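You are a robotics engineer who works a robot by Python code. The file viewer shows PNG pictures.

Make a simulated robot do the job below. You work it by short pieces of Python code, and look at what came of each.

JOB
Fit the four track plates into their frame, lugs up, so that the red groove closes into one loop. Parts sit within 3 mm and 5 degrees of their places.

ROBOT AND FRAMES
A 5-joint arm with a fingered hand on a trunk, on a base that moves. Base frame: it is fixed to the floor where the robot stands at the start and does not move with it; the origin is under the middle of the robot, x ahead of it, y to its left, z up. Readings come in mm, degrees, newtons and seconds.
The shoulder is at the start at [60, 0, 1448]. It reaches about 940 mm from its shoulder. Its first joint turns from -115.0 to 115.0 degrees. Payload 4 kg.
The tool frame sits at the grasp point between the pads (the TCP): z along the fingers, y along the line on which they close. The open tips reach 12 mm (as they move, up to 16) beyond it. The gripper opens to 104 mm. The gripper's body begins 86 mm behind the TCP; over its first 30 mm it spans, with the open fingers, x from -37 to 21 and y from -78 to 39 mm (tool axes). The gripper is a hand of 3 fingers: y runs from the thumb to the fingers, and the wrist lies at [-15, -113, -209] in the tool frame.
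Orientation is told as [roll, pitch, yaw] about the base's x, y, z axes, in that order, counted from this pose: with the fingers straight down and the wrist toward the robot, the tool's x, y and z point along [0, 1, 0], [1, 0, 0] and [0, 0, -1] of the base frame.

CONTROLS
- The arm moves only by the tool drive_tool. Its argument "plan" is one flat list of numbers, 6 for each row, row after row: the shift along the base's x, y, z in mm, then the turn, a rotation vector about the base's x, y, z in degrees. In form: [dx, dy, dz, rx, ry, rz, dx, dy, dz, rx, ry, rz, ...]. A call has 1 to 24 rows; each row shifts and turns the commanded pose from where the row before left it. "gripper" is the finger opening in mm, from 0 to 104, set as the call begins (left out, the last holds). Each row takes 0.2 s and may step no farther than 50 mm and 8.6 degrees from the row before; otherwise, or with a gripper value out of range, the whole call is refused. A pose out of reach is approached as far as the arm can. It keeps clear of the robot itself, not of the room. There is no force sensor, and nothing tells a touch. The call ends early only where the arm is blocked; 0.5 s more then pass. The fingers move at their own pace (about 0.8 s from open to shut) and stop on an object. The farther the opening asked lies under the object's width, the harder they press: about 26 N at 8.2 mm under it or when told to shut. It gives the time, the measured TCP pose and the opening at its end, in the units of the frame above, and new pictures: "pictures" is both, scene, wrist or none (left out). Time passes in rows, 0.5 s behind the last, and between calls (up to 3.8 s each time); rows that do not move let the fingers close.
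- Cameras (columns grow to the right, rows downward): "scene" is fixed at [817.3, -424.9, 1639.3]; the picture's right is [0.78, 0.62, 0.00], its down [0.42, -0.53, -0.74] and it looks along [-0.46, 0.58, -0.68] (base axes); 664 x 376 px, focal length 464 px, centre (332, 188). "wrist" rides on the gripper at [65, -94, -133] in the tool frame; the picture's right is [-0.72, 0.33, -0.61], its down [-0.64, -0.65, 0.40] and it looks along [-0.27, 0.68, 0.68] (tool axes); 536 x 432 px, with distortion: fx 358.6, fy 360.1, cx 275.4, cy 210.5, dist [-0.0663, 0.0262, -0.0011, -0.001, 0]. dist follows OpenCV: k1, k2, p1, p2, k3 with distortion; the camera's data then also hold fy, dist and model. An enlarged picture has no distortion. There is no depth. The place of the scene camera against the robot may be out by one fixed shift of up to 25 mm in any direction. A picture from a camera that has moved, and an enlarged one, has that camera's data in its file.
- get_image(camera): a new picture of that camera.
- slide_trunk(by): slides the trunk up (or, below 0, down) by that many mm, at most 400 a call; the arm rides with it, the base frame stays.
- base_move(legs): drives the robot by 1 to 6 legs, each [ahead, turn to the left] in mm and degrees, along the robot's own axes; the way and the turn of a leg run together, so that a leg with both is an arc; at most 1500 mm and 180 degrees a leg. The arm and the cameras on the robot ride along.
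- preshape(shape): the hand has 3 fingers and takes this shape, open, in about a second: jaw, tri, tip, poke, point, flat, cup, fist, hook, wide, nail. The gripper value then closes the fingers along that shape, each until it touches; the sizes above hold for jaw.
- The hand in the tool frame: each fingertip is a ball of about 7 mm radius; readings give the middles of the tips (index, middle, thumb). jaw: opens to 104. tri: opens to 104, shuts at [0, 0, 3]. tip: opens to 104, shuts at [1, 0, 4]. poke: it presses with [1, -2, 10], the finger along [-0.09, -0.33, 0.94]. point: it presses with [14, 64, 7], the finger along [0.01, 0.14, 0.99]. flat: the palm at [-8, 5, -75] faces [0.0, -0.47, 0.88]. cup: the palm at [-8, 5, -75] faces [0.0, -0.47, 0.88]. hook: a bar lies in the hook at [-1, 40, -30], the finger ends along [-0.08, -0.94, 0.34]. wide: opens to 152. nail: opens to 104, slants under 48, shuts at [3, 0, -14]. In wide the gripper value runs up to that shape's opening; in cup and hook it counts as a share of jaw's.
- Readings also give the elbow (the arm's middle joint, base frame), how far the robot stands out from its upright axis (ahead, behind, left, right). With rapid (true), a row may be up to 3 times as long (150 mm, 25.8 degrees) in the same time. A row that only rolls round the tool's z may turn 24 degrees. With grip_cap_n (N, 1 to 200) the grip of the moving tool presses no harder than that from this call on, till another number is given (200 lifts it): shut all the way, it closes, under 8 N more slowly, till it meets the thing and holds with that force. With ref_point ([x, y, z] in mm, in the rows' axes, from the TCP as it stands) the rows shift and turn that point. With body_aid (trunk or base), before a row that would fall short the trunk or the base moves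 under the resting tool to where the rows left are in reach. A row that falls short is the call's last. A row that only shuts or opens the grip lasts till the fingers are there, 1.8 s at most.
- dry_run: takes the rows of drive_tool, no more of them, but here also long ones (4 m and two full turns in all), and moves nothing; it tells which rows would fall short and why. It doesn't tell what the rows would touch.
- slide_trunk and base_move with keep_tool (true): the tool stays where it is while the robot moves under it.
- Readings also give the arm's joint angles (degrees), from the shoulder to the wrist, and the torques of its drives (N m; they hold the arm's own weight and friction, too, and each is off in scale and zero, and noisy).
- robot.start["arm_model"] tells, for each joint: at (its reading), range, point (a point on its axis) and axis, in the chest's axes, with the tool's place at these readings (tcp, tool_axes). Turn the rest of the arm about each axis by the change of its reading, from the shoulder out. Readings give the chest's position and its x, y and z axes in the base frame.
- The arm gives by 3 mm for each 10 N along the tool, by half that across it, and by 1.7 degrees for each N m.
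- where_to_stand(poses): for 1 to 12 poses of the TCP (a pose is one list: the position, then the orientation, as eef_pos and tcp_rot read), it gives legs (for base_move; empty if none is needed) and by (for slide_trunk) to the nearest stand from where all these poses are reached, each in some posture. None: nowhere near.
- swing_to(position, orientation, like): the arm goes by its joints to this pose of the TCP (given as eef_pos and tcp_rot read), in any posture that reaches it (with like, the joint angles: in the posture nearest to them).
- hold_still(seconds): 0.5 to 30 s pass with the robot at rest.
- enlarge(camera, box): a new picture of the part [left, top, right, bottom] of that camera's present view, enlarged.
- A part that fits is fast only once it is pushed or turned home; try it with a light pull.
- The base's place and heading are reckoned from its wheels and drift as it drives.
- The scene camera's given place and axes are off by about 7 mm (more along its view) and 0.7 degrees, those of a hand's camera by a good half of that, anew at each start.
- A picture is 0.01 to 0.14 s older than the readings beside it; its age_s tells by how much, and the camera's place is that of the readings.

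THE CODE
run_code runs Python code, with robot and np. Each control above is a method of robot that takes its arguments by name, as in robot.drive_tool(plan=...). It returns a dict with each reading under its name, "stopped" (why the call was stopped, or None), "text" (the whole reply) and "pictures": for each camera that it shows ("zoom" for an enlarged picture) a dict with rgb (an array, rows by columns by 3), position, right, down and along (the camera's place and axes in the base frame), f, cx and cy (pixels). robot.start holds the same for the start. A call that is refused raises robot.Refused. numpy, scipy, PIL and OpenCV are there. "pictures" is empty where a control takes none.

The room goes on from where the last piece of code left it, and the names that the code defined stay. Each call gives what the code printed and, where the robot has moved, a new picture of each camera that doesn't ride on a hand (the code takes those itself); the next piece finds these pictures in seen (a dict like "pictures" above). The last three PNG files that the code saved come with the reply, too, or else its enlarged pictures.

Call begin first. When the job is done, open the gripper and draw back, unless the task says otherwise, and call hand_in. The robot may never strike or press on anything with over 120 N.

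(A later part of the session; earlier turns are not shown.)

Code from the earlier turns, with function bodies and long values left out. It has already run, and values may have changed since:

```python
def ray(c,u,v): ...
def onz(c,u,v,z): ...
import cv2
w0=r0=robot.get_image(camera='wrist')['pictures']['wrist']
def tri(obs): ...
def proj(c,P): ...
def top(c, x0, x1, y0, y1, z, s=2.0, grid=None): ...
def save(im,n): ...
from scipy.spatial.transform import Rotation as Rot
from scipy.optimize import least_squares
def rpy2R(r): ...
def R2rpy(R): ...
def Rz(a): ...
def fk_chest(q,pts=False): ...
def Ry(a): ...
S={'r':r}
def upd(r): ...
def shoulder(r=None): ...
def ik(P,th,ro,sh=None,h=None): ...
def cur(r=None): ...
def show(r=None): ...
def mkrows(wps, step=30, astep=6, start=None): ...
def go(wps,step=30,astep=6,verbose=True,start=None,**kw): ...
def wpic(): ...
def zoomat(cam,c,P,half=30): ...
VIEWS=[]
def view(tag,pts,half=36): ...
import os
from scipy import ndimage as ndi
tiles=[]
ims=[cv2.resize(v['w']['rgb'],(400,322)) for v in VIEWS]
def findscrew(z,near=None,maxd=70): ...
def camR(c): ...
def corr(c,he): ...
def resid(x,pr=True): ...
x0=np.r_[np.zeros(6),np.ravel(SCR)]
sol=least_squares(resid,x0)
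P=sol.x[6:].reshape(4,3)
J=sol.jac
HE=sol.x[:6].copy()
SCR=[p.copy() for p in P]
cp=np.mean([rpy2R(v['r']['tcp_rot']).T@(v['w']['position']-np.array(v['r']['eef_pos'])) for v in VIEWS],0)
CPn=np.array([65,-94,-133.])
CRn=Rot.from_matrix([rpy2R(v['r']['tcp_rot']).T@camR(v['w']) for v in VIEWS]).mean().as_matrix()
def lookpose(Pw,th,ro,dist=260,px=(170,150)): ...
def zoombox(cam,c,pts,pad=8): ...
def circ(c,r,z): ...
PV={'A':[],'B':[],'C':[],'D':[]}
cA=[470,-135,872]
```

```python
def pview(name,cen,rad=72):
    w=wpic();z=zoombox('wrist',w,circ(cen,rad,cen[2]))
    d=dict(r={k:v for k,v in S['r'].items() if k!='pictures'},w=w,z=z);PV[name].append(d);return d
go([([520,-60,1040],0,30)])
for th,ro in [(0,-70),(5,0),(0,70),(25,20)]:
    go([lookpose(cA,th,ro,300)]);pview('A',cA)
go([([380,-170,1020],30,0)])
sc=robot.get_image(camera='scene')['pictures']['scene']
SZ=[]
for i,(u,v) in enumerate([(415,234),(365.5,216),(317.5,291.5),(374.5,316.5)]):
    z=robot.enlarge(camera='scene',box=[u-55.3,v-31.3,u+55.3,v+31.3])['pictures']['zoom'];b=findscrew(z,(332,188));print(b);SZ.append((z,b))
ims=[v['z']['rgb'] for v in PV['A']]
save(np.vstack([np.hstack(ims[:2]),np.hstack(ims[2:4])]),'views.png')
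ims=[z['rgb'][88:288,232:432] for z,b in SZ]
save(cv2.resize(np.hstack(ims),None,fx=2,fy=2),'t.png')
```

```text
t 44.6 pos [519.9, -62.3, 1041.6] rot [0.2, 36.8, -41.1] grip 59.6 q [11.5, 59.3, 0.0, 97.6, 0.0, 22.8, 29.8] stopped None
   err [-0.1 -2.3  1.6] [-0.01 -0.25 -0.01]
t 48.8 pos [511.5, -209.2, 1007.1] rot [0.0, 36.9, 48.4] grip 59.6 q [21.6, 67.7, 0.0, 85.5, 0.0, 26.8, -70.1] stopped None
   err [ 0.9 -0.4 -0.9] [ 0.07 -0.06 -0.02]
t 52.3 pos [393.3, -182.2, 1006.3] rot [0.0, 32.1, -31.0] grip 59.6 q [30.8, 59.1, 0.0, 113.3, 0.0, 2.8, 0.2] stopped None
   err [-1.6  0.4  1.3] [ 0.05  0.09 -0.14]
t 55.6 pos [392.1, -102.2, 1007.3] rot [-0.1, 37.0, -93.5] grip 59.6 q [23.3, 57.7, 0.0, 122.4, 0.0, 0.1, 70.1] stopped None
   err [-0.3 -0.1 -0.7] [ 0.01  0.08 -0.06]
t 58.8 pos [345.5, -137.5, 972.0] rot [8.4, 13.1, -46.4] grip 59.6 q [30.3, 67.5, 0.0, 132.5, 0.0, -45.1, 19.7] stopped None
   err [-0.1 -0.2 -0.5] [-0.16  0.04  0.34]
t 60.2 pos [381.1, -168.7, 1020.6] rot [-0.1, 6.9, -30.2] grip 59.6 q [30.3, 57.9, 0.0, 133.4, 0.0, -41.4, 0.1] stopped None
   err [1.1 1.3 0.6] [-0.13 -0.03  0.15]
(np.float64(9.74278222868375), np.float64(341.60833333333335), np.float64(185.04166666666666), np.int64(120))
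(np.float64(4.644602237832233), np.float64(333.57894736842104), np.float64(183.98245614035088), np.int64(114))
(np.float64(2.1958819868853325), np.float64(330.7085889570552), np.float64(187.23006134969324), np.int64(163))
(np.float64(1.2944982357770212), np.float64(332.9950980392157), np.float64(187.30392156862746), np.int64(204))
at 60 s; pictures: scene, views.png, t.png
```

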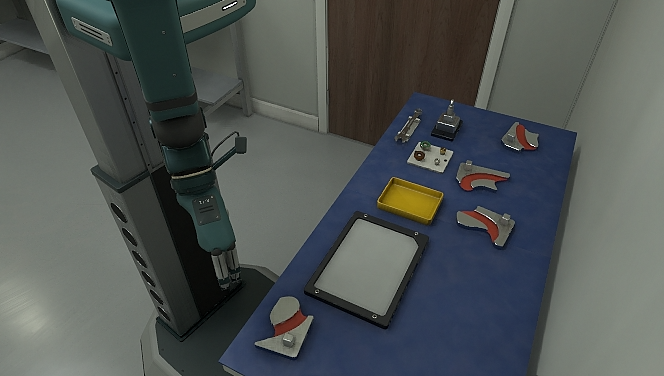

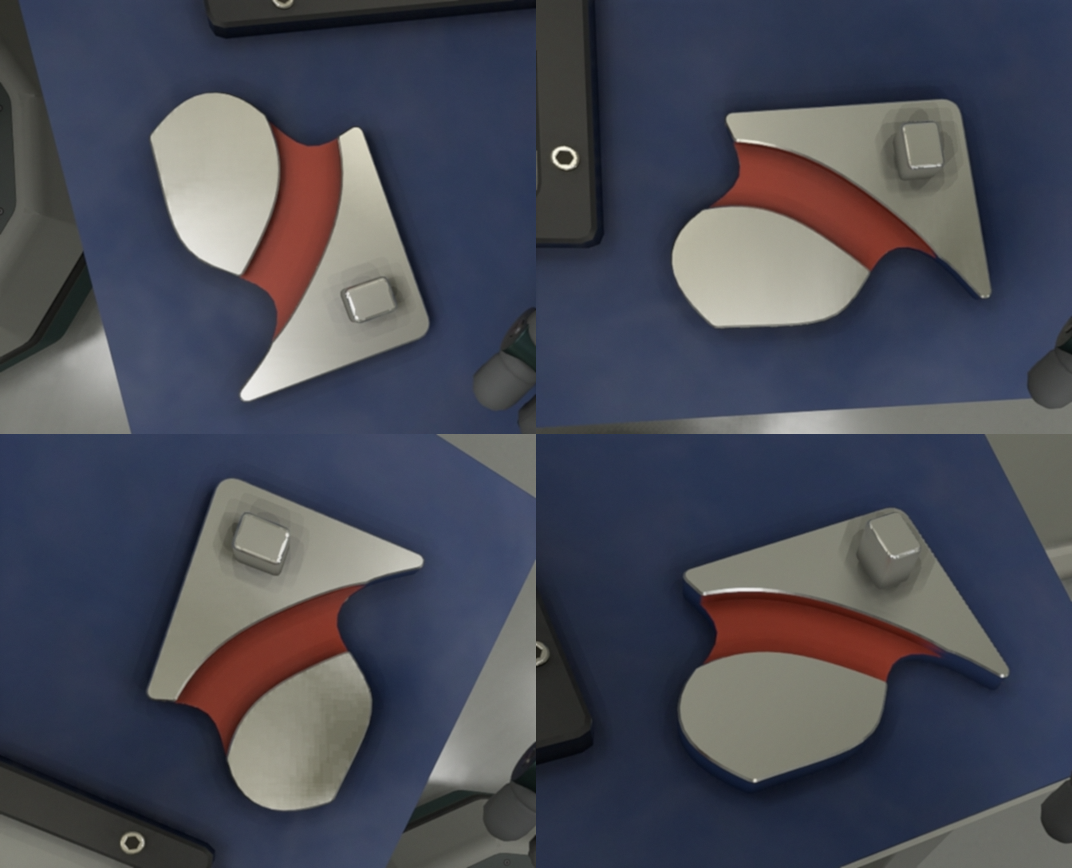

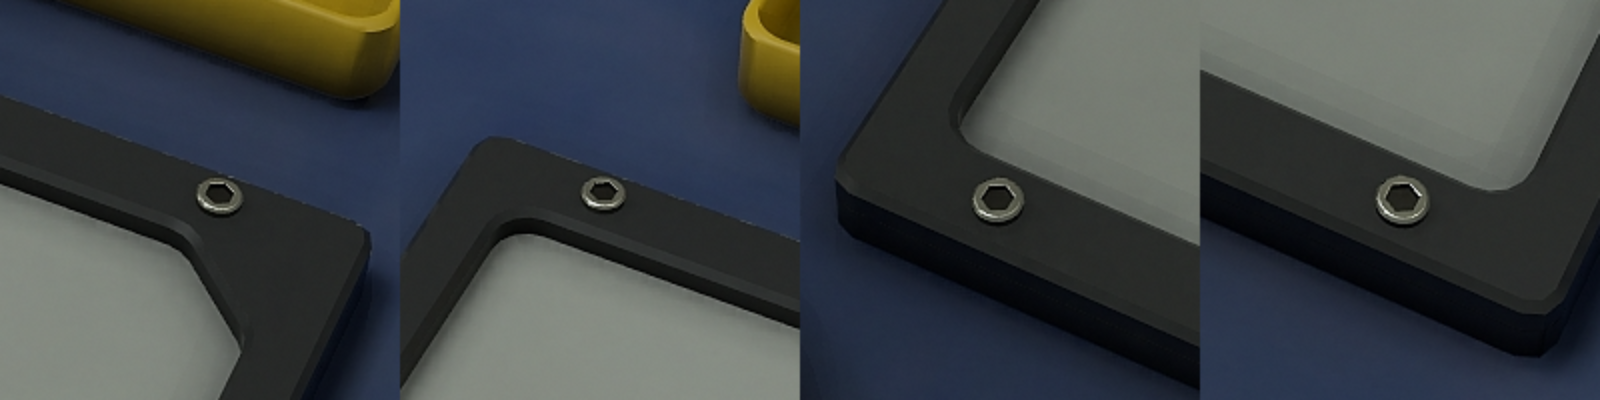

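```python
cs=[corr(v['z'],HE) for v in PV['A']]
print('lug',tri([(c,)+p for c,p in zip(cs,[(374,297),(386,144),(262,102),(357,101)])]))
print('leaf',tri([(c,)+p for c,p in zip(cs,[(151,137),(180,326),(330,368),(219,347)])]))
print('tip',tri([(c,)+p for c,p in zip(cs,[(242,400),(452,297),(423,129),(470,241)])]))
print('screw',tri([(cs[1],29,157),(cs[2],133,409)]))
Pm=np.mean(SCR,0);e=(SCR[0]+SCR[1]-SCR[2]-SCR[3]);e2=(SCR[0]+SCR[3]-SCR[1]-SCR[2])
FY=(np.degrees(np.arctan2(e[1],e[0]))-90)*0.78+np.degrees(np.arctan2(e2[1],e2[0]))*0.22
print(Pm,FY)
FC=Pm.copy()
SCRF=np.array([[60.2,113.9,0],[-60.2,113.9,0],[-60.2,-113.9,0],[60.2,-113.9,0]])
SCRW=SCRF@Rz(FY).T+FC
def rs(x):
    out=[]
    for (z,b),p in zip(SZ,SCRW):
        c=corr(z,x[:6]);out+=list((proj(c,FC+(p-FC)*1)-np.array(b[1:3]))/0.5)
    return np.r_[out,x[:3]/15,x[3:6]/0.5]
s2=least_squares(rs,np.zeros(6));print(s2.x.round(2),rs(s2.x).round(2));SE=s2.x.copy()
zA=robot.enlarge(camera='scene',box=[225,290,345,362])['pictures']['zoom']
save(zA['rgb'],'t.png')
```

```text
lug (array([ 500.94305137, -163.09097597,  892.7403318 ]), [np.float64(2.294774207831803), np.float64(0.7971795966501106), np.float64(1.6171360056554103), np.float64(0.8885596469070548)])
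leaf (array([ 426.26097214, -102.82829879,  872.92171762]), [np.float64(1.5677718369463305), np.float64(1.2667868064709213), np.float64(1.807769287939458), np.float64(1.2800687097722356)])
tip (array([ 452.48185948, -199.66440227,  871.70800127]), [np.float64(1.3178698127333517), np.float64(1.2792748570193877), np.float64(1.9917021839101352), np.float64(0.239044060220628)])
screw (array([472.18455473, -54.37070257, 892.27366731]), [np.float64(0.786379323649623), np.float64(0.786379323649528)])
[510.87096339  74.58590994 874.28488108] 9.829430066930994
[-15.58  14.66  -2.87  -0.21   0.73   1.21] [ 0.32  0.22 -0.12 -0.16  0.16  0.07 -0.34 -0.11 -1.04  0.98 -0.19 -0.42
  1.46  2.41]
at 60 s; pictures: t.png
```

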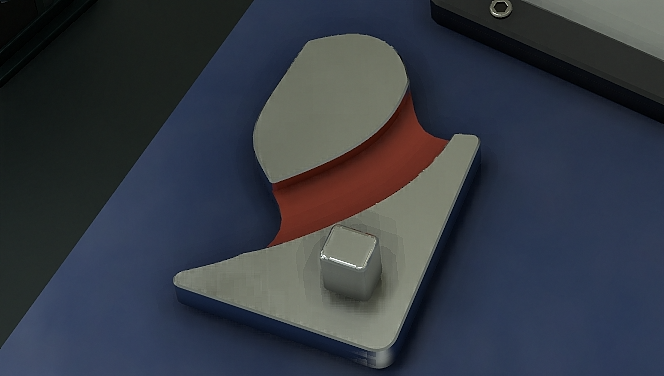

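```python
obs=[]  # (viewkey, cam, pointid, uv, sigma_px)
for k,v in enumerate(VIEWS):
    for i,uv in v['uv'].items(): obs.append((('v',k),v['z'][i],i,uv,0.8))
for k,v in enumerate(PV['A']):
    obs.append((('a',k),v['z'],4,[(374,297),(386,144),(262,102),(357,101)][k],1.2))
    obs.append((('a',k),v['z'],5,[(151,137),(180,326),(330,368),(219,347)][k],2))
    obs.append((('a',k),v['z'],6,[(242,400),(452,297),(423,129),(470,241)][k],2.5))
for k,uv in ((1,(29,157)),(2,(133,409))):
    b=findscrew(PV['A'][k]['z'],uv);print(b)
    obs.append((('a',k),PV['A'][k]['z'],2,b[1:3] if b else uv,0.8))
for i,(z,b) in enumerate(SZ): obs.append(('s',z,i,b[1:3],0.5))
obs+= [('s',zA,4,(349,246),1.2),('s',zA,5,(308,41),2),('s',zA,6,(175,279),2.5)]
keys=[k for k in dict.fromkeys(o[0] for o in obs) if k!='s']
def unpack(x):
    he=x[:6];se=x[6:12];fc=x[12:15];fy=x[15];a,b=x[16:18]
    P=list(np.array([[a,b,0],[-a,b,0],[-a,-b,0],[a,-b,0]])@Rz(fy).T+fc)+list(x[18:27].reshape(3,3))
    return he,se,P,x[27:].reshape(-1,6)
def rb(x):
    he,se,P,dv=unpack(x);out=[]
    for k,c,i,uv,sg in obs:
        cc=corr(c,se) if k=='s' else corr(c,he+dv[keys.index(k)])
        out+=list((proj(cc,P[i])-np.array(uv))/sg)
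    return np.r_[out,he[:3]/4,he[3:]/0.5,se[:3]/15,se[3:]/0.7,(dv[:,:3]/0.8).ravel(),(dv[:,3:]/0.12).ravel()]
x0=np.r_[HE,SE,FC,FY,60.2,113.9,501,-163,893,426,-103,872,452,-200,872,np.zeros(6*len(keys))]
s3=least_squares(rb,x0);x=s3.x
sd=np.sqrt(np.diag(np.linalg.inv(s3.jac.T@s3.jac)))
np.set_printoptions(suppress=True,linewidth=160)
print(x[:27].round(2));print(sd[:27].round(2));print(2*s3.cost,len(s3.fun)-len(x));print(x[27:].reshape(-1,6).round(2))
HE=x[:6].copy();SE=x[6:12].copy();FC=x[12:15].copy();FY=x[15];SCRW=np.array(unpack(x)[2][:4]);DV=dict(zip(keys,x[27:].reshape(-1,6)))
SCRF=np.array([[1,1,0],[-1,1,0],[-1,-1,0],[1,-1,0]])*np.r_[x[16:18],0]
```

```text
(np.float64(0.9650731676967634), np.float64(28.539772727272727), np.float64(157.5965909090909), np.int64(176))
(np.float64(1.1733871114748324), np.float64(132.4751552795031), np.float64(408.92857142857144), np.int64(161))
[   1.56    0.88   -5.59    0.42    0.01    0.07   -7.29   18.79   -2.22   -0.05    0.06    0.33  510.01   74.87  873.7    10.98   60.08  114.13  501.43
 -161.42  891.47  425.43 -102.5   871.6   453.75 -198.99  870.37]
[0.78 0.64 1.53 0.11 0.1  0.15 2.5  2.38 2.9  0.12 0.16 0.14 0.41 0.43 1.39 0.15 0.18 0.33 0.59 0.59 1.46 0.57 0.56 1.71 0.76 0.8  1.77]
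33.9646788846318 71
[[ 0.18 -0.18  0.31 -0.04  0.03 -0.03]
 [ 0.52  0.25  0.83 -0.03  0.08  0.02]
 [-0.32  0.02 -0.08  0.01 -0.06 -0.09]
 [-0.24 -0.13  0.5   0.04 -0.04  0.05]
 [-0.18  0.11 -0.39  0.   -0.03  0.  ]
 [ 0.36 -0.91 -0.45  0.13  0.02  0.  ]
 [-0.03  1.25 -0.14 -0.12  0.01 -0.03]
 [ 0.37 -0.55 -0.52  0.02  0.06  0.08]
 [-0.07 -0.03  0.12  0.01 -0.    0.03]
 [-0.23  0.27 -0.24 -0.02 -0.04 -0.02]
 [-0.2  -0.06  0.07  0.03 -0.   -0.04]
 [-0.11 -0.   -0.23 -0.01 -0.01  0.03]]
at 60 s; pictures: none, as the robot has not moved
```

```python
def rect(c,O,yaw,z,x0,x1,y0,y1,s=4.0,grid=10,R=None):
    xs=x1-(np.arange(int((x1-x0)*s))+.5)/s; ys=y1-(np.arange(int((y1-y0)*s))+.5)/s
    X,Y=np.meshgrid(xs,ys,indexing='ij')
    Pl=np.stack([X,Y,np.zeros_like(X)],-1)@(Rz(yaw) if R is None else R).T+np.array([O[0],O[1],z])
    uv=(proj(c,Pl)-0.5).astype(np.float32)
    im=cv2.remap(np.ascontiguousarray(c['rgb']),uv[...,0],uv[...,1],cv2.INTER_CUBIC)
    if grid:
        for x in range(int(np.ceil(x0/grid)*grid),int(x1)+1,grid):
            r_=int((x1-x)*s);cv2.line(im,(0,r_),(6,r_),(255,255,0),1);cv2.putText(im,str(x),(7,r_+4),0,0.33,(255,255,0),1)
        for y in range(int(np.ceil(y0/grid)*grid),int(y1)+1,grid):
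            c_=int((y1-y)*s);cv2.line(im,(c_,0),(c_,6),(255,255,0),1);cv2.putText(im,str(y),(c_-10,16),0,0.33,(255,255,0),1)
    return im
def bright(im,g=0.6): return (255*(im/255.)**g).astype(np.uint8)
zF=corr(robot.enlarge(camera='scene',box=[255,205,480,332])['pictures']['zoom'],SE)
save(bright(rect(zF,FC,FY,872,-100,100,-130,130,5)),'fr.png')
cs=[corr(v['z'],HE+DV[('a',k)]) for k,v in enumerate(PV['A'])]
ims=[rect(c,(470,-140),19,871,-60,60,-60,70,4) for c in cs+[corr(zA,SE)]]
ims.append(np.mean(ims,0).astype(np.uint8))
save(np.vstack([np.hstack(ims[:3]),np.hstack(ims[3:])]),'t.png')
ims=[rect(c,(501.4,-161.4),19,891.5,-15,15,-15,15,10,5) for c in cs+[corr(zA,SE)]]
save(np.hstack(ims),'z.png')
```

```text
at 60 s; pictures: fr.png, t.png, z.png
```

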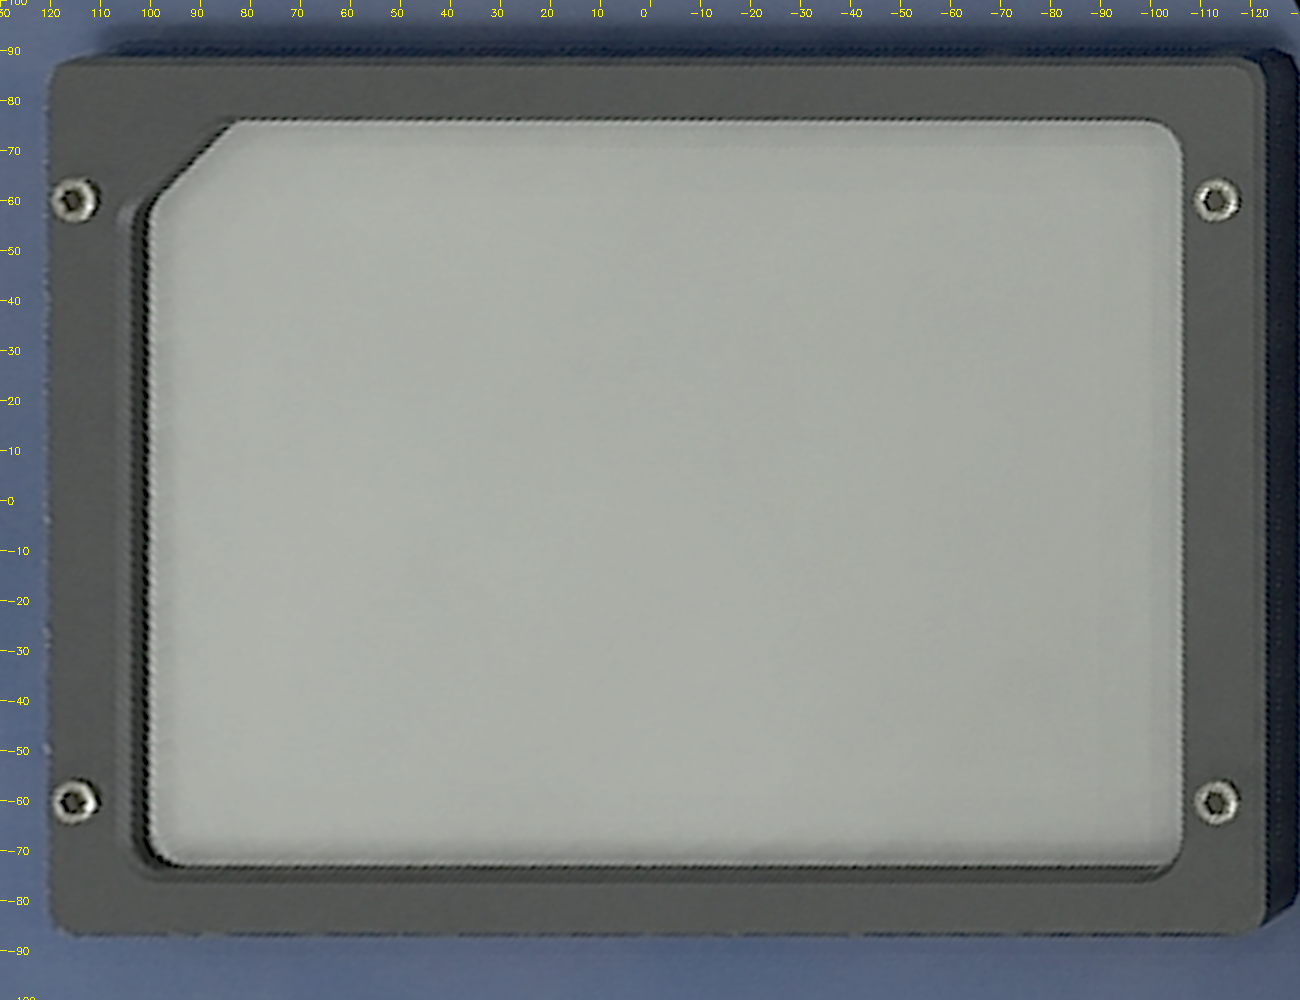

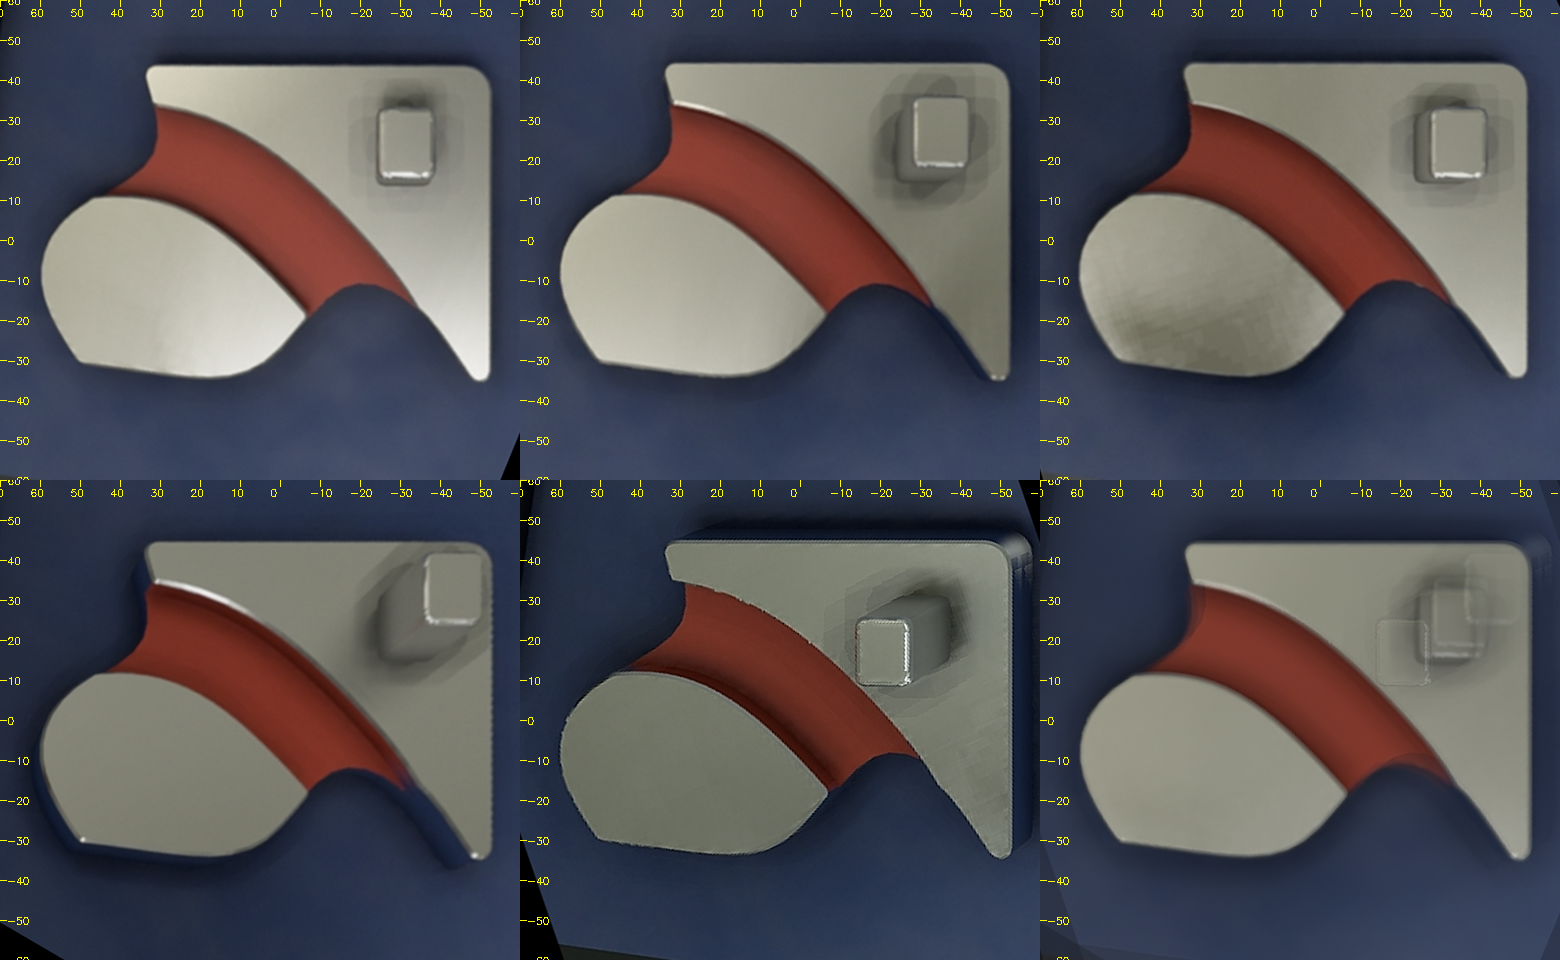

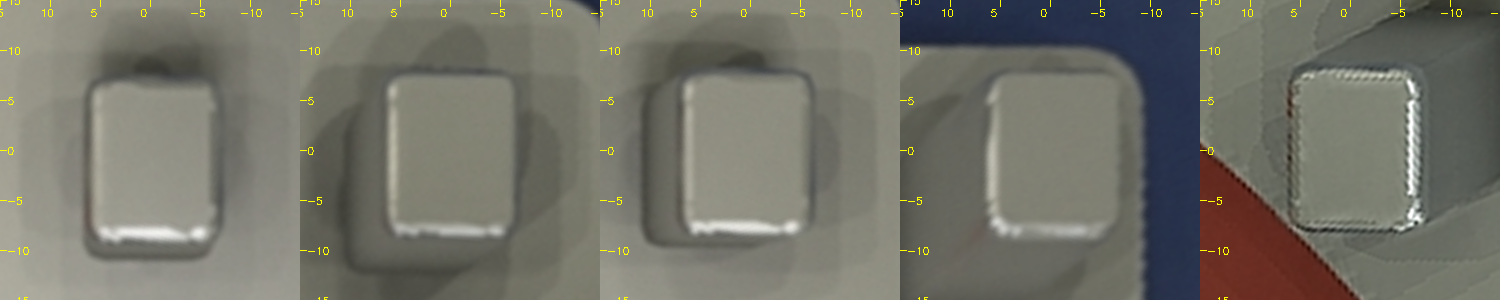

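```python
FL=[]
go([([400,-170,1080],10,0)])
for wp in [([400,-170,1080],-25,0),([400,-170,1080],-25,-50),([400,-170,1080],-25,60),([400,-170,1080],0,120),([350,-280,1080],30,120),([350,-280,1080],30,40)]:
    print(ik(*wp)[1:3])
    go([wp]);FL.append(corr(wpic(),HE))
ims=[bright(v['rgb'],0.7) for v in FL]
save(np.vstack([np.hstack(ims[:3]),np.hstack(ims[3:6])]),'views.png')
```

```text
t 61.4 pos [399.4, -170.5, 1078.9] rot [0.0, 27.0, -29.3] grip 59.6 q [28.9, 45.8, 0.0, 123.4, 0.0, 0.8, 0.4] stopped None
   err [-0.6 -0.5 -1.1] [ 0.    0.   -0.45]
(array([28.92706941, 61.39649422,  0.        , 91.53450404,  0.        , 52.06900174,  0.        ]), True)
t 63.1 pos [399.6, -169.1, 1079.8] rot [-0.1, 61.9, -29.0] grip 59.6 q [28.8, 61.3, 0.0, 91.6, 0.0, 52.0, 0.1] stopped None
   err [-0.4  0.9 -0.2] [-0.09 -0.06 -0.08]
(array([ 24.02422654,  61.21588709,   0.        ,  91.87869492,   0.        ,  51.90541799, -50.        ]), True)
t 65.5 pos [400.2, -170.5, 1080.3] rot [30.4, 49.6, 47.5] grip 59.6 q [24.0, 61.5, 0.0, 91.3, 0.0, 52.4, -50.4] stopped None
   err [ 0.2 -0.5  0.3] [0.22 0.13 0.16]
(array([32.430021  , 56.91544676,  0.        , 99.5059151 ,  0.        , 48.57863814, 60.        ]), True)
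t 69.9 pos [400.7, -171.4, 1080.4] rot [-31.7, 45.6, -113.7] grip 59.6 q [32.5, 57.1, 0.0, 99.1, 0.0, 49.0, 59.9] stopped None
   err [ 0.7 -1.4  0.4] [ 0.07  0.1  -0.09]
(array([ 30.13270376,  44.73339554,   0.        , 127.91958861,   0.        ,   7.34701585, 120.        ]), True)
t 73.3 pos [399.8, -168.3, 1080.5] rot [-0.1, 36.8, -150.3] grip 59.6 q [29.9, 44.7, 0.0, 127.8, 0.0, 7.6, 120.3] stopped None
   err [-0.2  1.7  0.5] [-0.03  0.21 -0.21]
(array([ 47.40377738,  52.73081247,   0.        , 138.96305468,   0.        , -41.69386714, 120.        ]), True)
t 75.3 pos [350.7, -282.7, 1081.8] rot [39.0, 46.0, -140.5] grip 59.6 q [47.3, 52.7, 0.0, 138.7, 0.0, -41.7, 119.7] stopped None
   err [ 0.7 -2.7  1.8] [-0.26 -0.06  0.28]
(array([ 48.97857204,  47.67633784,   0.        , 134.78735696,   0.        , -32.4636948 ,  40.        ]), True)
t 78.4 pos [348.5, -279.6, 1078.3] rot [19.2, 12.6, -80.7] grip 59.6 q [49.0, 48.0, 0.0, 134.7, 0.0, -32.5, 40.0] stopped None
   err [-1.5  0.4 -1.7] [ 0.17  0.04 -0.1 ]
at 78 s; pictures: scene, views.png
```

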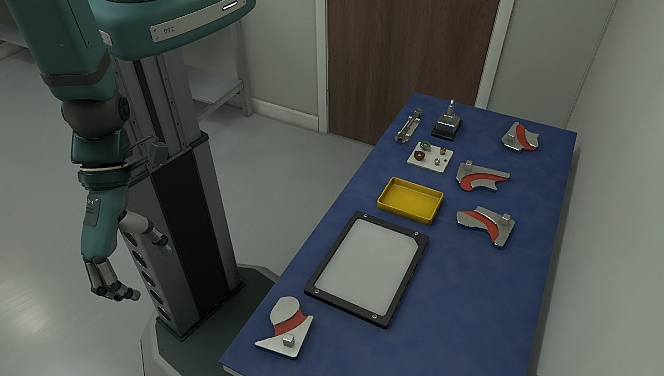

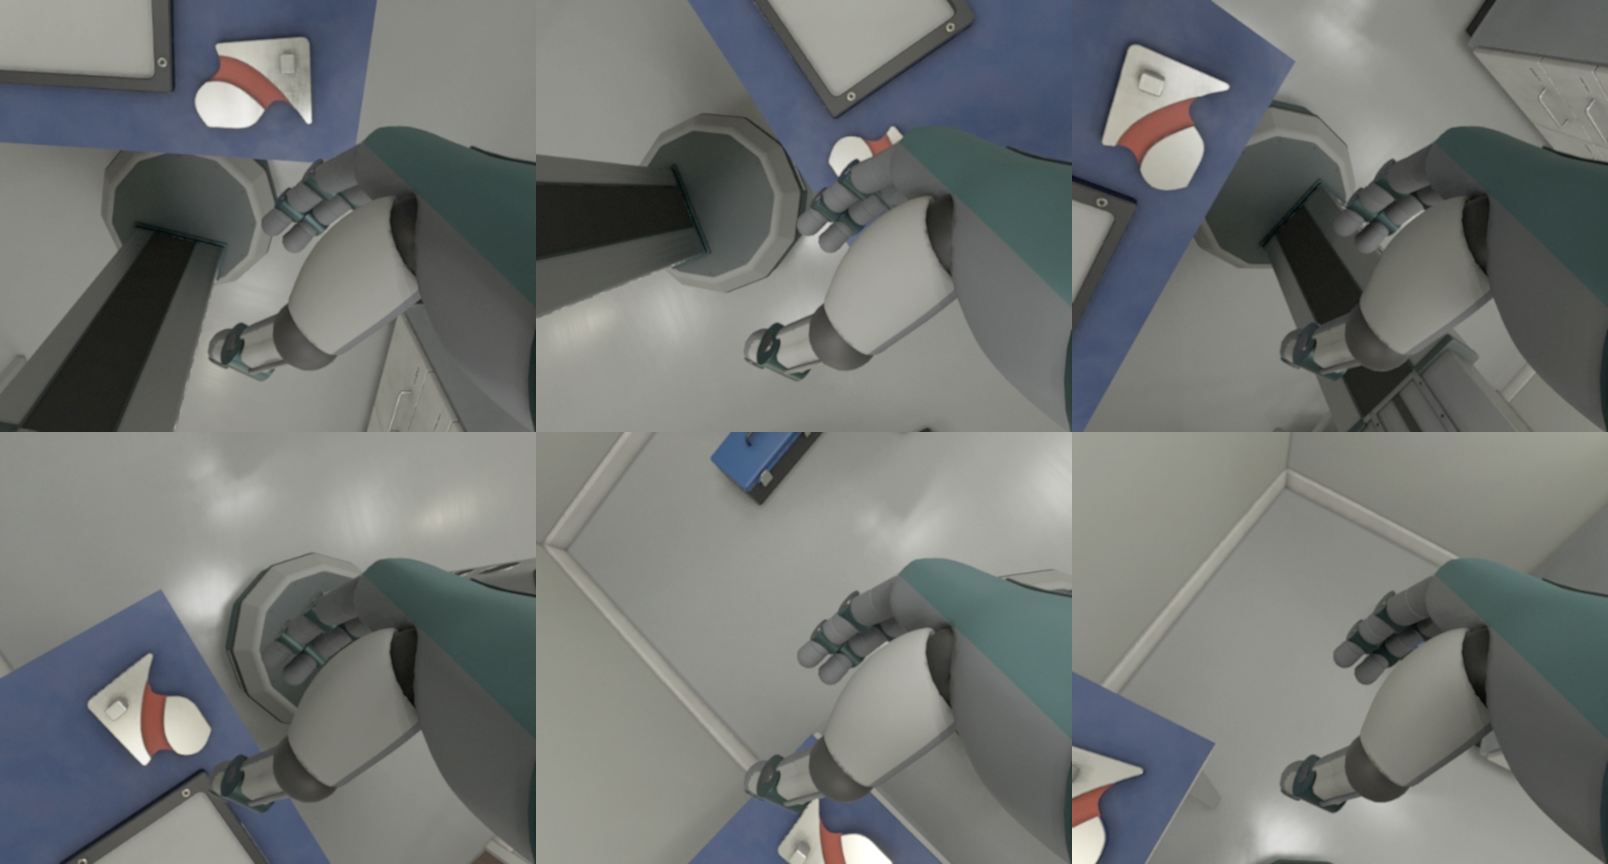

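```python
def toF(p): return Rz(-FY)@(np.array([p[0],p[1],0])-np.array([FC[0],FC[1],0]))
def pr(n,p): print(n,np.round(p),'F',toF(p)[:2].round())
pr('robot',np.zeros(3))
pr('room corner',onz(FL[5],218,56,0));pr('room corner',onz(FL[4],30,120,0))
pr('toolbox',onz(FL[4],225,72,0));pr('toolbox',onz(FL[4],283,2,0))
pr('leg',onz(FL[5],140,370,0));pr('leg w0',onz(corr(w0,HE),66,326,0))
pr('cab floor',onz(FL[2],464,140,0));pr('cab floor',onz(FL[0],395,316,0));pr('cab floor',onz(FL[0],362,430,0))
print('cab top',tri([(FL[2],396,36),(corr(VIEWS[6]['w'],HE),(1127-800)*1.34,(345-322)*1.34)]))
scc=corr(sc,SE)
for n,(u,v) in dict(door=(330,133),shelfleg=(248,116),door2=(378,145)).items(): pr(n,onz(scc,u,v,0))
for n,(u,v) in dict(tnr=(219.5,361.5),tnl=(415,92),tfl=(577,132)).items(): pr(n,onz(scc,u,v,861))
for uv in [(115,175),(145,115),(200,113),(240,125),(268,170),(267,215),(240,270),(190,290)]: pr('base',onz(FL[1],uv[0],uv[1],150))
ims=[rect(c,FC,FY,0,-1600,700,-1500,1000,0.22,200) for c in FL+[corr(w0,HE),scc]]
save(np.vstack([np.hstack(ims[:3]),np.hstack([ims[4],ims[6],ims[7]])]),'t.png')
```

```text
robot [0. 0. 0.] F [-515.   24.]
room corner [ 1127. -1478.     0.] F [  310. -1642.]
room corner [ 1159. -1468.     0.] F [  343. -1638.]
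toolbox [  349. -1023.     0.] F [ -368. -1047.]
toolbox [   21. -1089.     0.] F [ -701. -1049.]
leg [ 460. -215.    0.] F [-104. -275.]
leg w0 [ 456. -221.    0.] F [-109. -280.]
cab floor [-962. -992.    0.] F [-1648.  -767.]
cab floor [-327. -904.    0.] F [-1008.  -801.]
cab floor [-1045. -1027.     0.] F [-1736.  -785.]
cab top (array([ -61.06202323, -764.88844345,  259.4590426 ]), [np.float64(13.88706958716906), np.float64(13.887069587169126)])
door [-582. 1314.    0.] F [-836. 1424.]
shelfleg [-1095.  1141.     0.] F [-1373.  1353.]
door2 [-292. 1392.    0.] F [-536. 1446.]
tnr [ 425. -258.  861.] F [-147. -311.]
tnl [236. 720. 861.] F [-147.  685.]
tfl [701. 813. 861.] F [328. 688.]
base [-184.  174.  150.] F [-663.  230.]
base [ -7. 311. 150.] F [-462.  330.]
base [168. 238. 150.] F [-305.  225.]
base [272. 149. 150.] F [-219.  118.]
base [300. -15. 150.] F [-223.  -48.]
base [ 244. -142.  150.] F [-303. -163.]
base [  95. -272.  150.] F [-473. -261.]
base [ -89. -274.  150.] F [-655. -228.]
at 78 s; pictures: t.png
```

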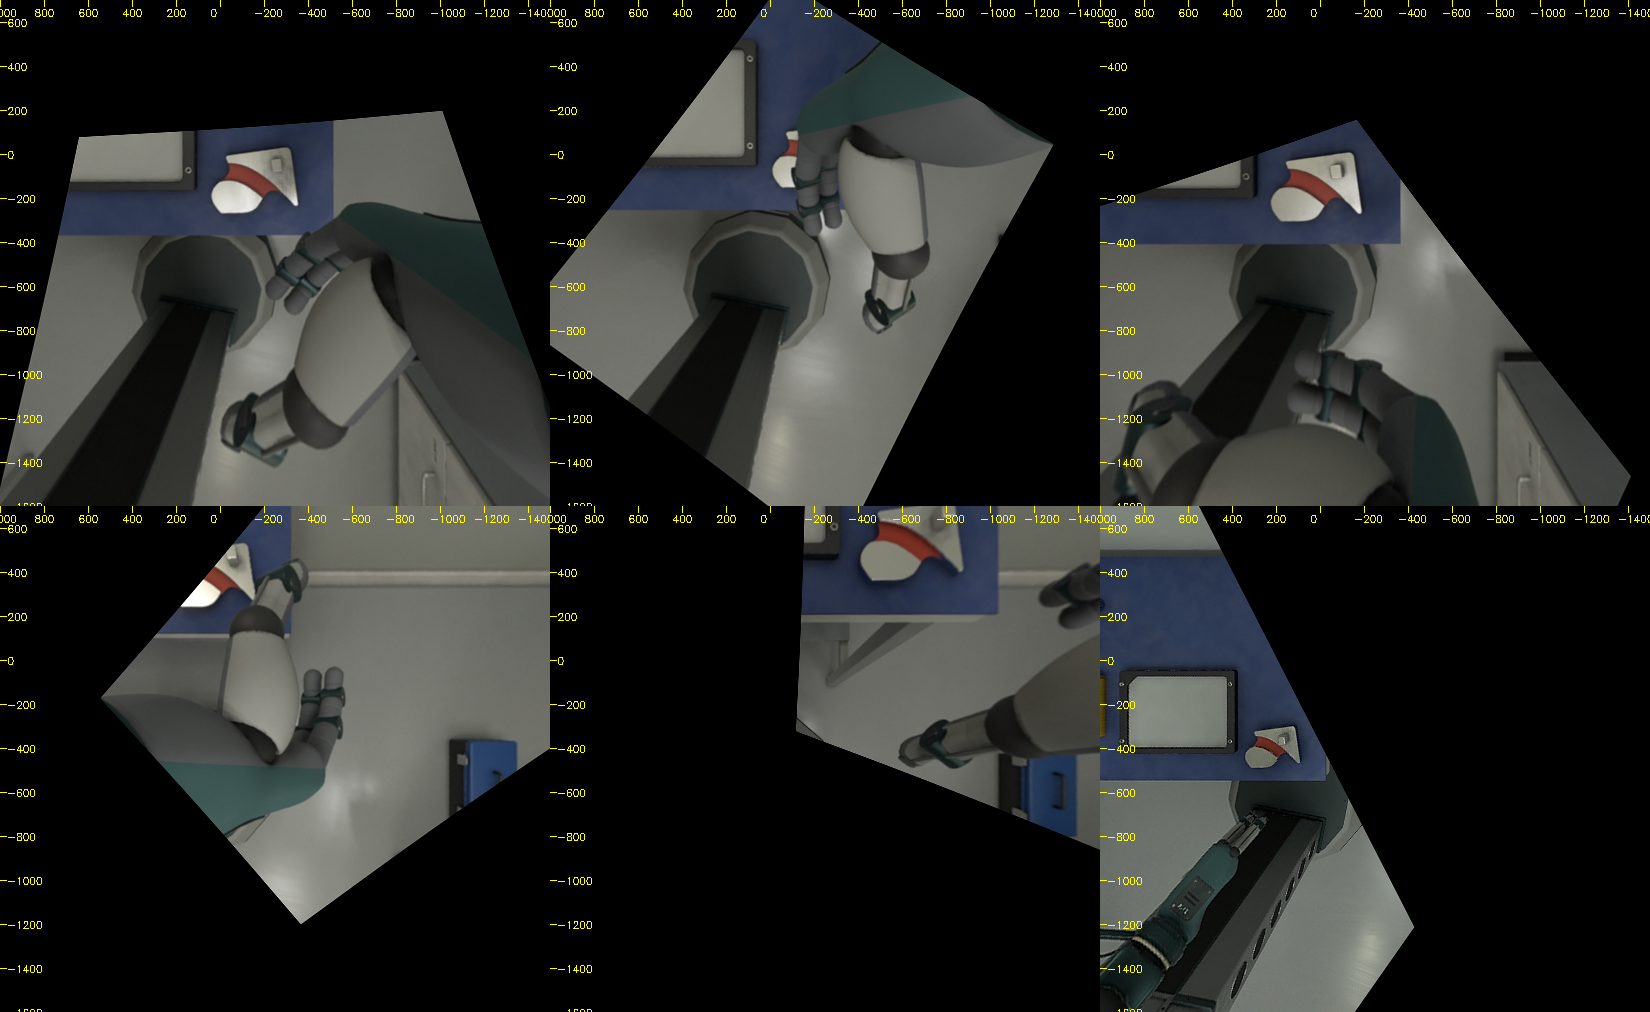

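```python
go([([420,-120,1020],37,0),([500,20,940],37,0)])
upd(robot.preshape(shape='tri'))
r=upd(robot.drive_tool(plan=[0]*18,gripper=26));show();print(r['fingertips'])
def tipsW(r=None):
    r=r or S['r'];return np.array(r['fingertips'])@rpy2R(r['tcp_rot']).T+np.array(r['eef_pos'])
def drawball(im,c,P,rad=7,col=(255,255,0)):
    uv=proj(c,P);d=(np.array(P)-c['position'])@c['along']
    cv2.circle(im,(int((uv[0]-.5)*16),int((uv[1]-.5)*16)),int(rad*c['f']/d*16),col,1,cv2.LINE_AA,4)
T=tipsW()
w=wpic();zw=corr(zoombox('wrist',corr(w,HE),circ(T.mean(0),35,T[0,2])),HE)
zs=corr(zoombox('scene',scc,circ(T.mean(0)+[0,0,15],45,T[0,2]+15)),SE)
a=bright(zw['rgb']);b=bright(zs['rgb'])
for t in T: drawball(a,zw,t);drawball(b,zs,t)
save(cv2.resize(a,None,fx=1.5,fy=1.5),'z.png');save(cv2.resize(b,None,fx=1.5,fy=1.5),'t.png');save(w['rgb'],'w.png')
```

```text
t 82.7 pos [500.6, 21.9, 940.0] rot [0.1, -0.1, 0.7] grip 59.6 q [-0.8, 74.1, 0.0, 113.4, 0.0, -44.6, 0.1] stopped None
   err [0.6 1.9 0. ] [ 0.1  -0.09 -0.  ]
t 85.7 pos [500.6, 22.0, 939.9] rot [0.1, -0.1, 0.7] grip 24.1 q [-0.8, 74.1, 0.0, 113.4, 0.0, -44.6, 0.1] stopped None
[[9.2, 19.8, 3.5], [-8.7, 20.3, 3.9], [-0.7, -20.2, 3.1]]
at 86 s; pictures: scene, z.png, t.png, w.png
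```

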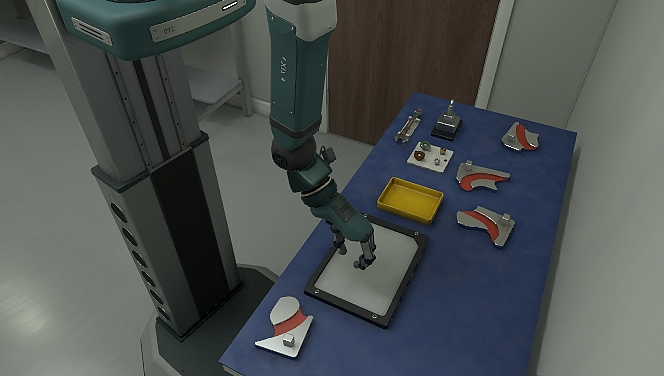

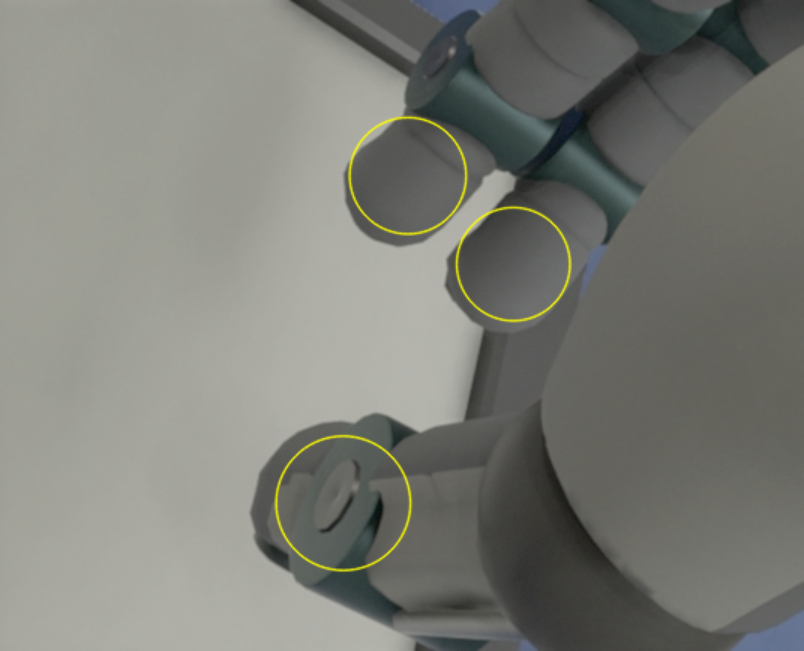

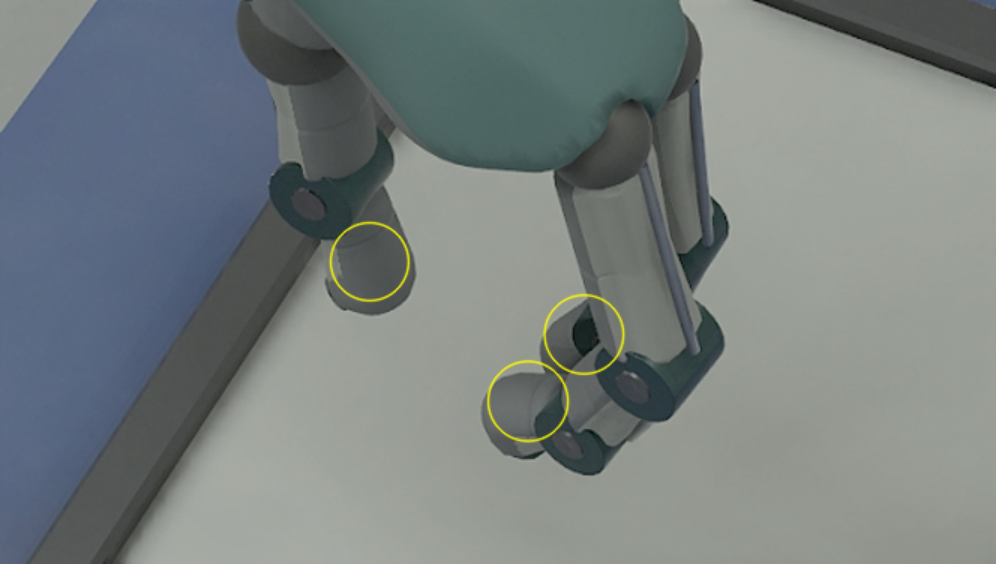

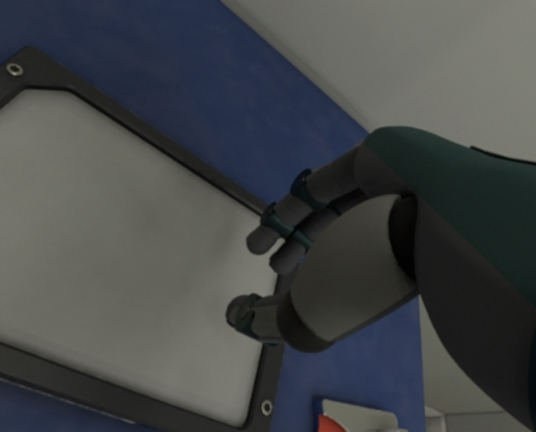

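```python
CAL1=dict(zw=zw,zs=zs,w=w,r=dict(S['r']))
print((rpy2R(S['r']['tcp_rot']).T@(w['position']-np.array(S['r']['eef_pos']))))
go([([500,20,1000],37,0),([380,-200,1080],20,0)])
r=upd(robot.base_move(legs=[[0,100.9]]));print(r['text'])
```

```text
[  63.6998065   -95.10135486 -131.95520814]
t 88.7 pos [378.8, -200.2, 1080.8] rot [-0.3, 16.9, -34.1] grip 24.2 q [34.4, 44.5, 0.0, 131.1, 0.0, -15.7, -0.3] stopped None
   err [-1.2 -0.2  0.8] [-0.29  0.08  0.31]
t: 93.2
eef_pos: [157.9, 398.0, 1078.0]
tcp_rot: [-0.3, 16.8, 62.2]
grip_width: 24.2
shape: tri
fingertips: [[8.2, 20.2, 5.2], [-8.7, 20.3, 3.9], [-0.7, -20.2, 3.1]]
joint angles: [34.5, 44.5, 0.0, 131.1, 0.0, -15.8, -0.5]
joint torques: [-0.01, -15.05, -0.24, -2.9, -0.02, -0.36, 0.01]
elbow: [119.2, 296.6, 1663.8]
trunk travel left (down, up): [-961.0, 29.0]
robot x, y, heading: [-1.4, -1.3, 96.2]
stands out: [441.0, 286.0, 326.0, 326.0]
chest position: [0.6, -0.6, 1447.6]
chest axes: [[-0.1087, 0.9941, 0.0], [-0.9941, -0.1087, -0.0001], [-0.0001, 0.0, 1.0]]
at 93 s; pictures: scene
```

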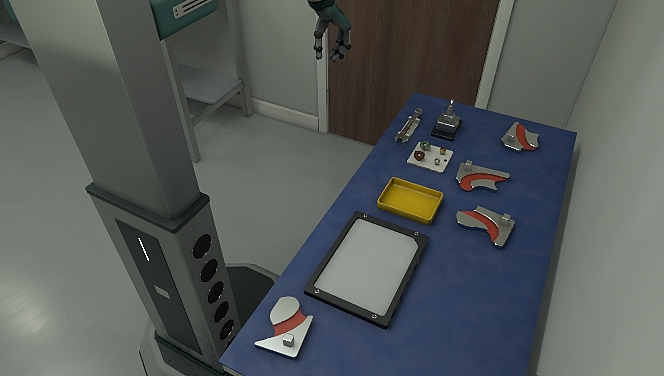

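```python
def shoulder(r=None):
    r=r or S['r'];ax=r['chest axes'][0];h=np.degrees(np.arctan2(ax[1],ax[0]))
    return np.array(r['chest position'])+Rz(h)@np.array([60,0,0.]),h
O0=(-FY,-Rz(-FY)@np.array([FC[0],FC[1],0]));S['O']=O0
def o2f(p,O=None): O=O or S['O'];return Rz(O[0])@np.array(p,float)+O[1]
def f2o(p,O=None): O=O or S['O'];return Rz(-O[0])@(np.array(p,float)-O[1])
def xf(c,O):
    d=dict(c);R=Rz(O[0]);d['position']=R@np.array(c['position'])+O[1]
    for k in('right','down','along'): d[k]=R@np.array(c[k])
    return d
def wF(c,O=None): return xf(corr(c,HE),O or S['O'])
def sF(c): return xf(corr(c,SE),O0)
SCF=sF(sc);SCREW=SCRF+[0,0,FC[2]]
def goF(wps,**kw): return go([(f2o(p),a,b) for p,a,b in wps],**kw)
def ikF(P,th,ro):
    R,q,ok,az=ik(f2o(P),th,ro);return Rz(S['O'][0])@R,q,ok,az+S['O'][0]
def lookF(Pf,th,ro,dist=260,px=(170,150)):
    p,a,b=lookpose(f2o(Pf),th,ro,dist,px);return (o2f(p),a,b)
def poseF(r=None):
    r=r or S['r'];return o2f(r['eef_pos']),Rz(S['O'][0])@rpy2R(r['tcp_rot'])
def baseF():
    sh,h=shoulder();return o2f(S['r']['chest position']),h+S['O'][0],o2f(sh)
def screwobs(maxd=200,half=36):
    w=wpic();c=wF(w);out=[]
    for i,p in enumerate(SCREW):
        uv=proj(c,p)
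        if 5<uv[0]<531 and 5<uv[1]<427:
            z=zoomat('wrist',c,p,half);b=findscrew(z,proj(wF(z),p),maxd)
            if b:
                d=np.linalg.norm(p-c['position']);dia=2*np.sqrt(b[3]/np.pi)*d/z['f']
                if 2.8<dia<5.2: out.append((z,i,np.array(b[1:3])))
    return w,out
def fitO(views,verbose=True,prior=(30,5)):
    O=S['O'];n=len(views)
    def mk(x): return (O[0]+x[2],Rz(x[2])@O[1]+[x[0],x[1],0])
    def f(x):
        Ox=mk(x);out=[]
        for k,ob in enumerate(views):
            for z,i,uv in ob:
                out+=list((proj(xf(corr(z,HE+x[3+6*k:9+6*k]),Ox),SCREW[i])-uv)/0.8)
        dv=x[3:].reshape(-1,6)
        return np.r_[out,x[:2]/prior[0],x[2]/prior[1],(dv[:,:3]/0.8).ravel(),(dv[:,3:]/0.12).ravel()]
    s=least_squares(f,np.zeros(3+6*n));sd=np.sqrt(np.diag(np.linalg.inv(s.jac.T@s.jac)))
    if verbose: print('odo corr',s.x[:3].round(2),'sd',sd[:3].round(2),'chi2',round(2*s.cost,1),'n',[len(v) for v in views])
    return mk(s.x),2*s.cost
print(baseF())
lp=lookF([0,0,873],0,-15,340,(170,130));print(lp,ikF(*lp)[1:])
goF([([-250,250,1080],10,0),(lp[0]+[0,0,30],0,-15),lp])
w,ob1=screwobs();print([(i,uv) for z,i,uv in ob1]);On,chi=fitO([ob1]);save(w['rgb'],'w.png')
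```

```text
(array([-514.45470822,   22.94580243, 1447.6       ]), np.float64(85.25941133368747), array([-509.49603751,   82.74054789, 1447.6       ]))
(array([ -54.25303205,  -87.23779381, 1046.76217606]), 0, -15) (array([106.37651282,  62.16549864,   0.        ,  88.48348293,   0.        ,  29.35101842, -15.        ]), True, np.float64(-21.117101489461106))
t 97.6 pos [473.1, -21.7, 1048.7] rot [0.0, 37.3, 4.6] grip 24.2 q [106.4, 62.1, 0.0, 88.2, 0.0, 30.0, -14.9] stopped None
   err [-0.3 -0.6  1.9] [-0.03  0.3  -0.26]
[(2, array([359.35042735, 341.96011396]))]
odo corr [10.04 24.94 -0.17] sd [11.1   5.69  4.55] chi2 0.8 n [1]
at 98 s; pictures: scene, w.png
```

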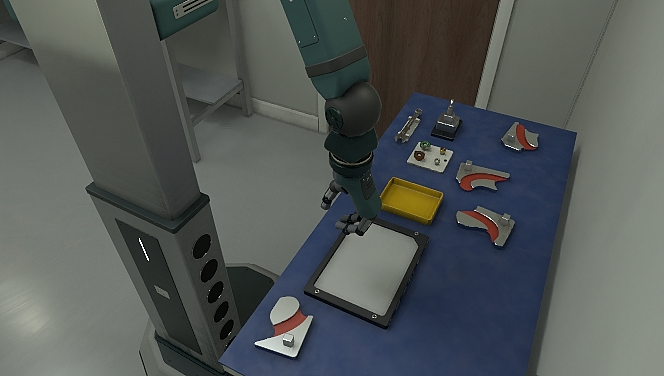

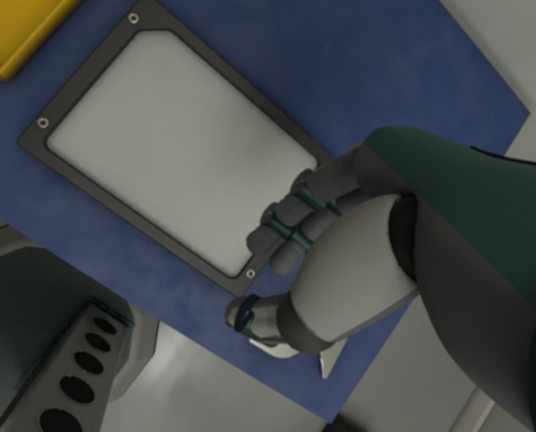

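```python
def localize(n=2,maxd=260):
    for k in range(n):
        w,ob=screwobs(maxd)
        if not ob: print('no screws');return w,ob
        On,chi=fitO([ob])
        if chi<25: S['O']=On
        else: print('bad fit')
    print('base',[np.round(v,1) for v in baseF()])
    return w,ob
S['O']=On
w,ob1=localize()
lp=lookF([0,0,873],0,-50,330,(170,170));goF([lp]);w,ob2=screwobs(60)
S['O'],chi=fitO([ob1,ob2]);print(baseF(),S['O'],O0);save(w['rgb'],'w.png')
```

```text
odo corr [-0.07  0.03 -0.  ] sd [9.38 5.04 4.68] chi2 0.0 n [1]
odo corr [ 0.01 -0.01  0.  ] sd [9.38 5.04 4.68] chi2 0.0 n [1]
base [array([-503.9,   49.5, 1447.7]), np.float64(85.0), array([-498.7,  109.2, 1447.7])]
t 99.4 pos [542.1, -12.8, 1039.6] rot [0.2, 37.2, 44.6] grip 24.2 q [101.9, 70.8, 0.0, 69.5, 0.0, 39.9, -50.2] stopped None
   err [ 0.9  0.9 -0.3] [-0.03  0.26  0.27]
odo corr [-6.23  2.94  2.87] sd [1.8  0.83 0.78] chi2 0.7 n [1, 1]
(array([-512.18420243,   26.96994948, 1447.6       ]), np.float64(87.88311591957591), array([-509.96791091,   86.9290026 , 1447.6       ])) (np.float64(-8.288136875697532), array([-512.9738966 ,   27.79237462,    0.        ])) (np.float64(-10.98081217183159), array([-514.92943469,   23.6491052 ,    0.        ]))
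at 99 s; pictures: scene, w.png
```

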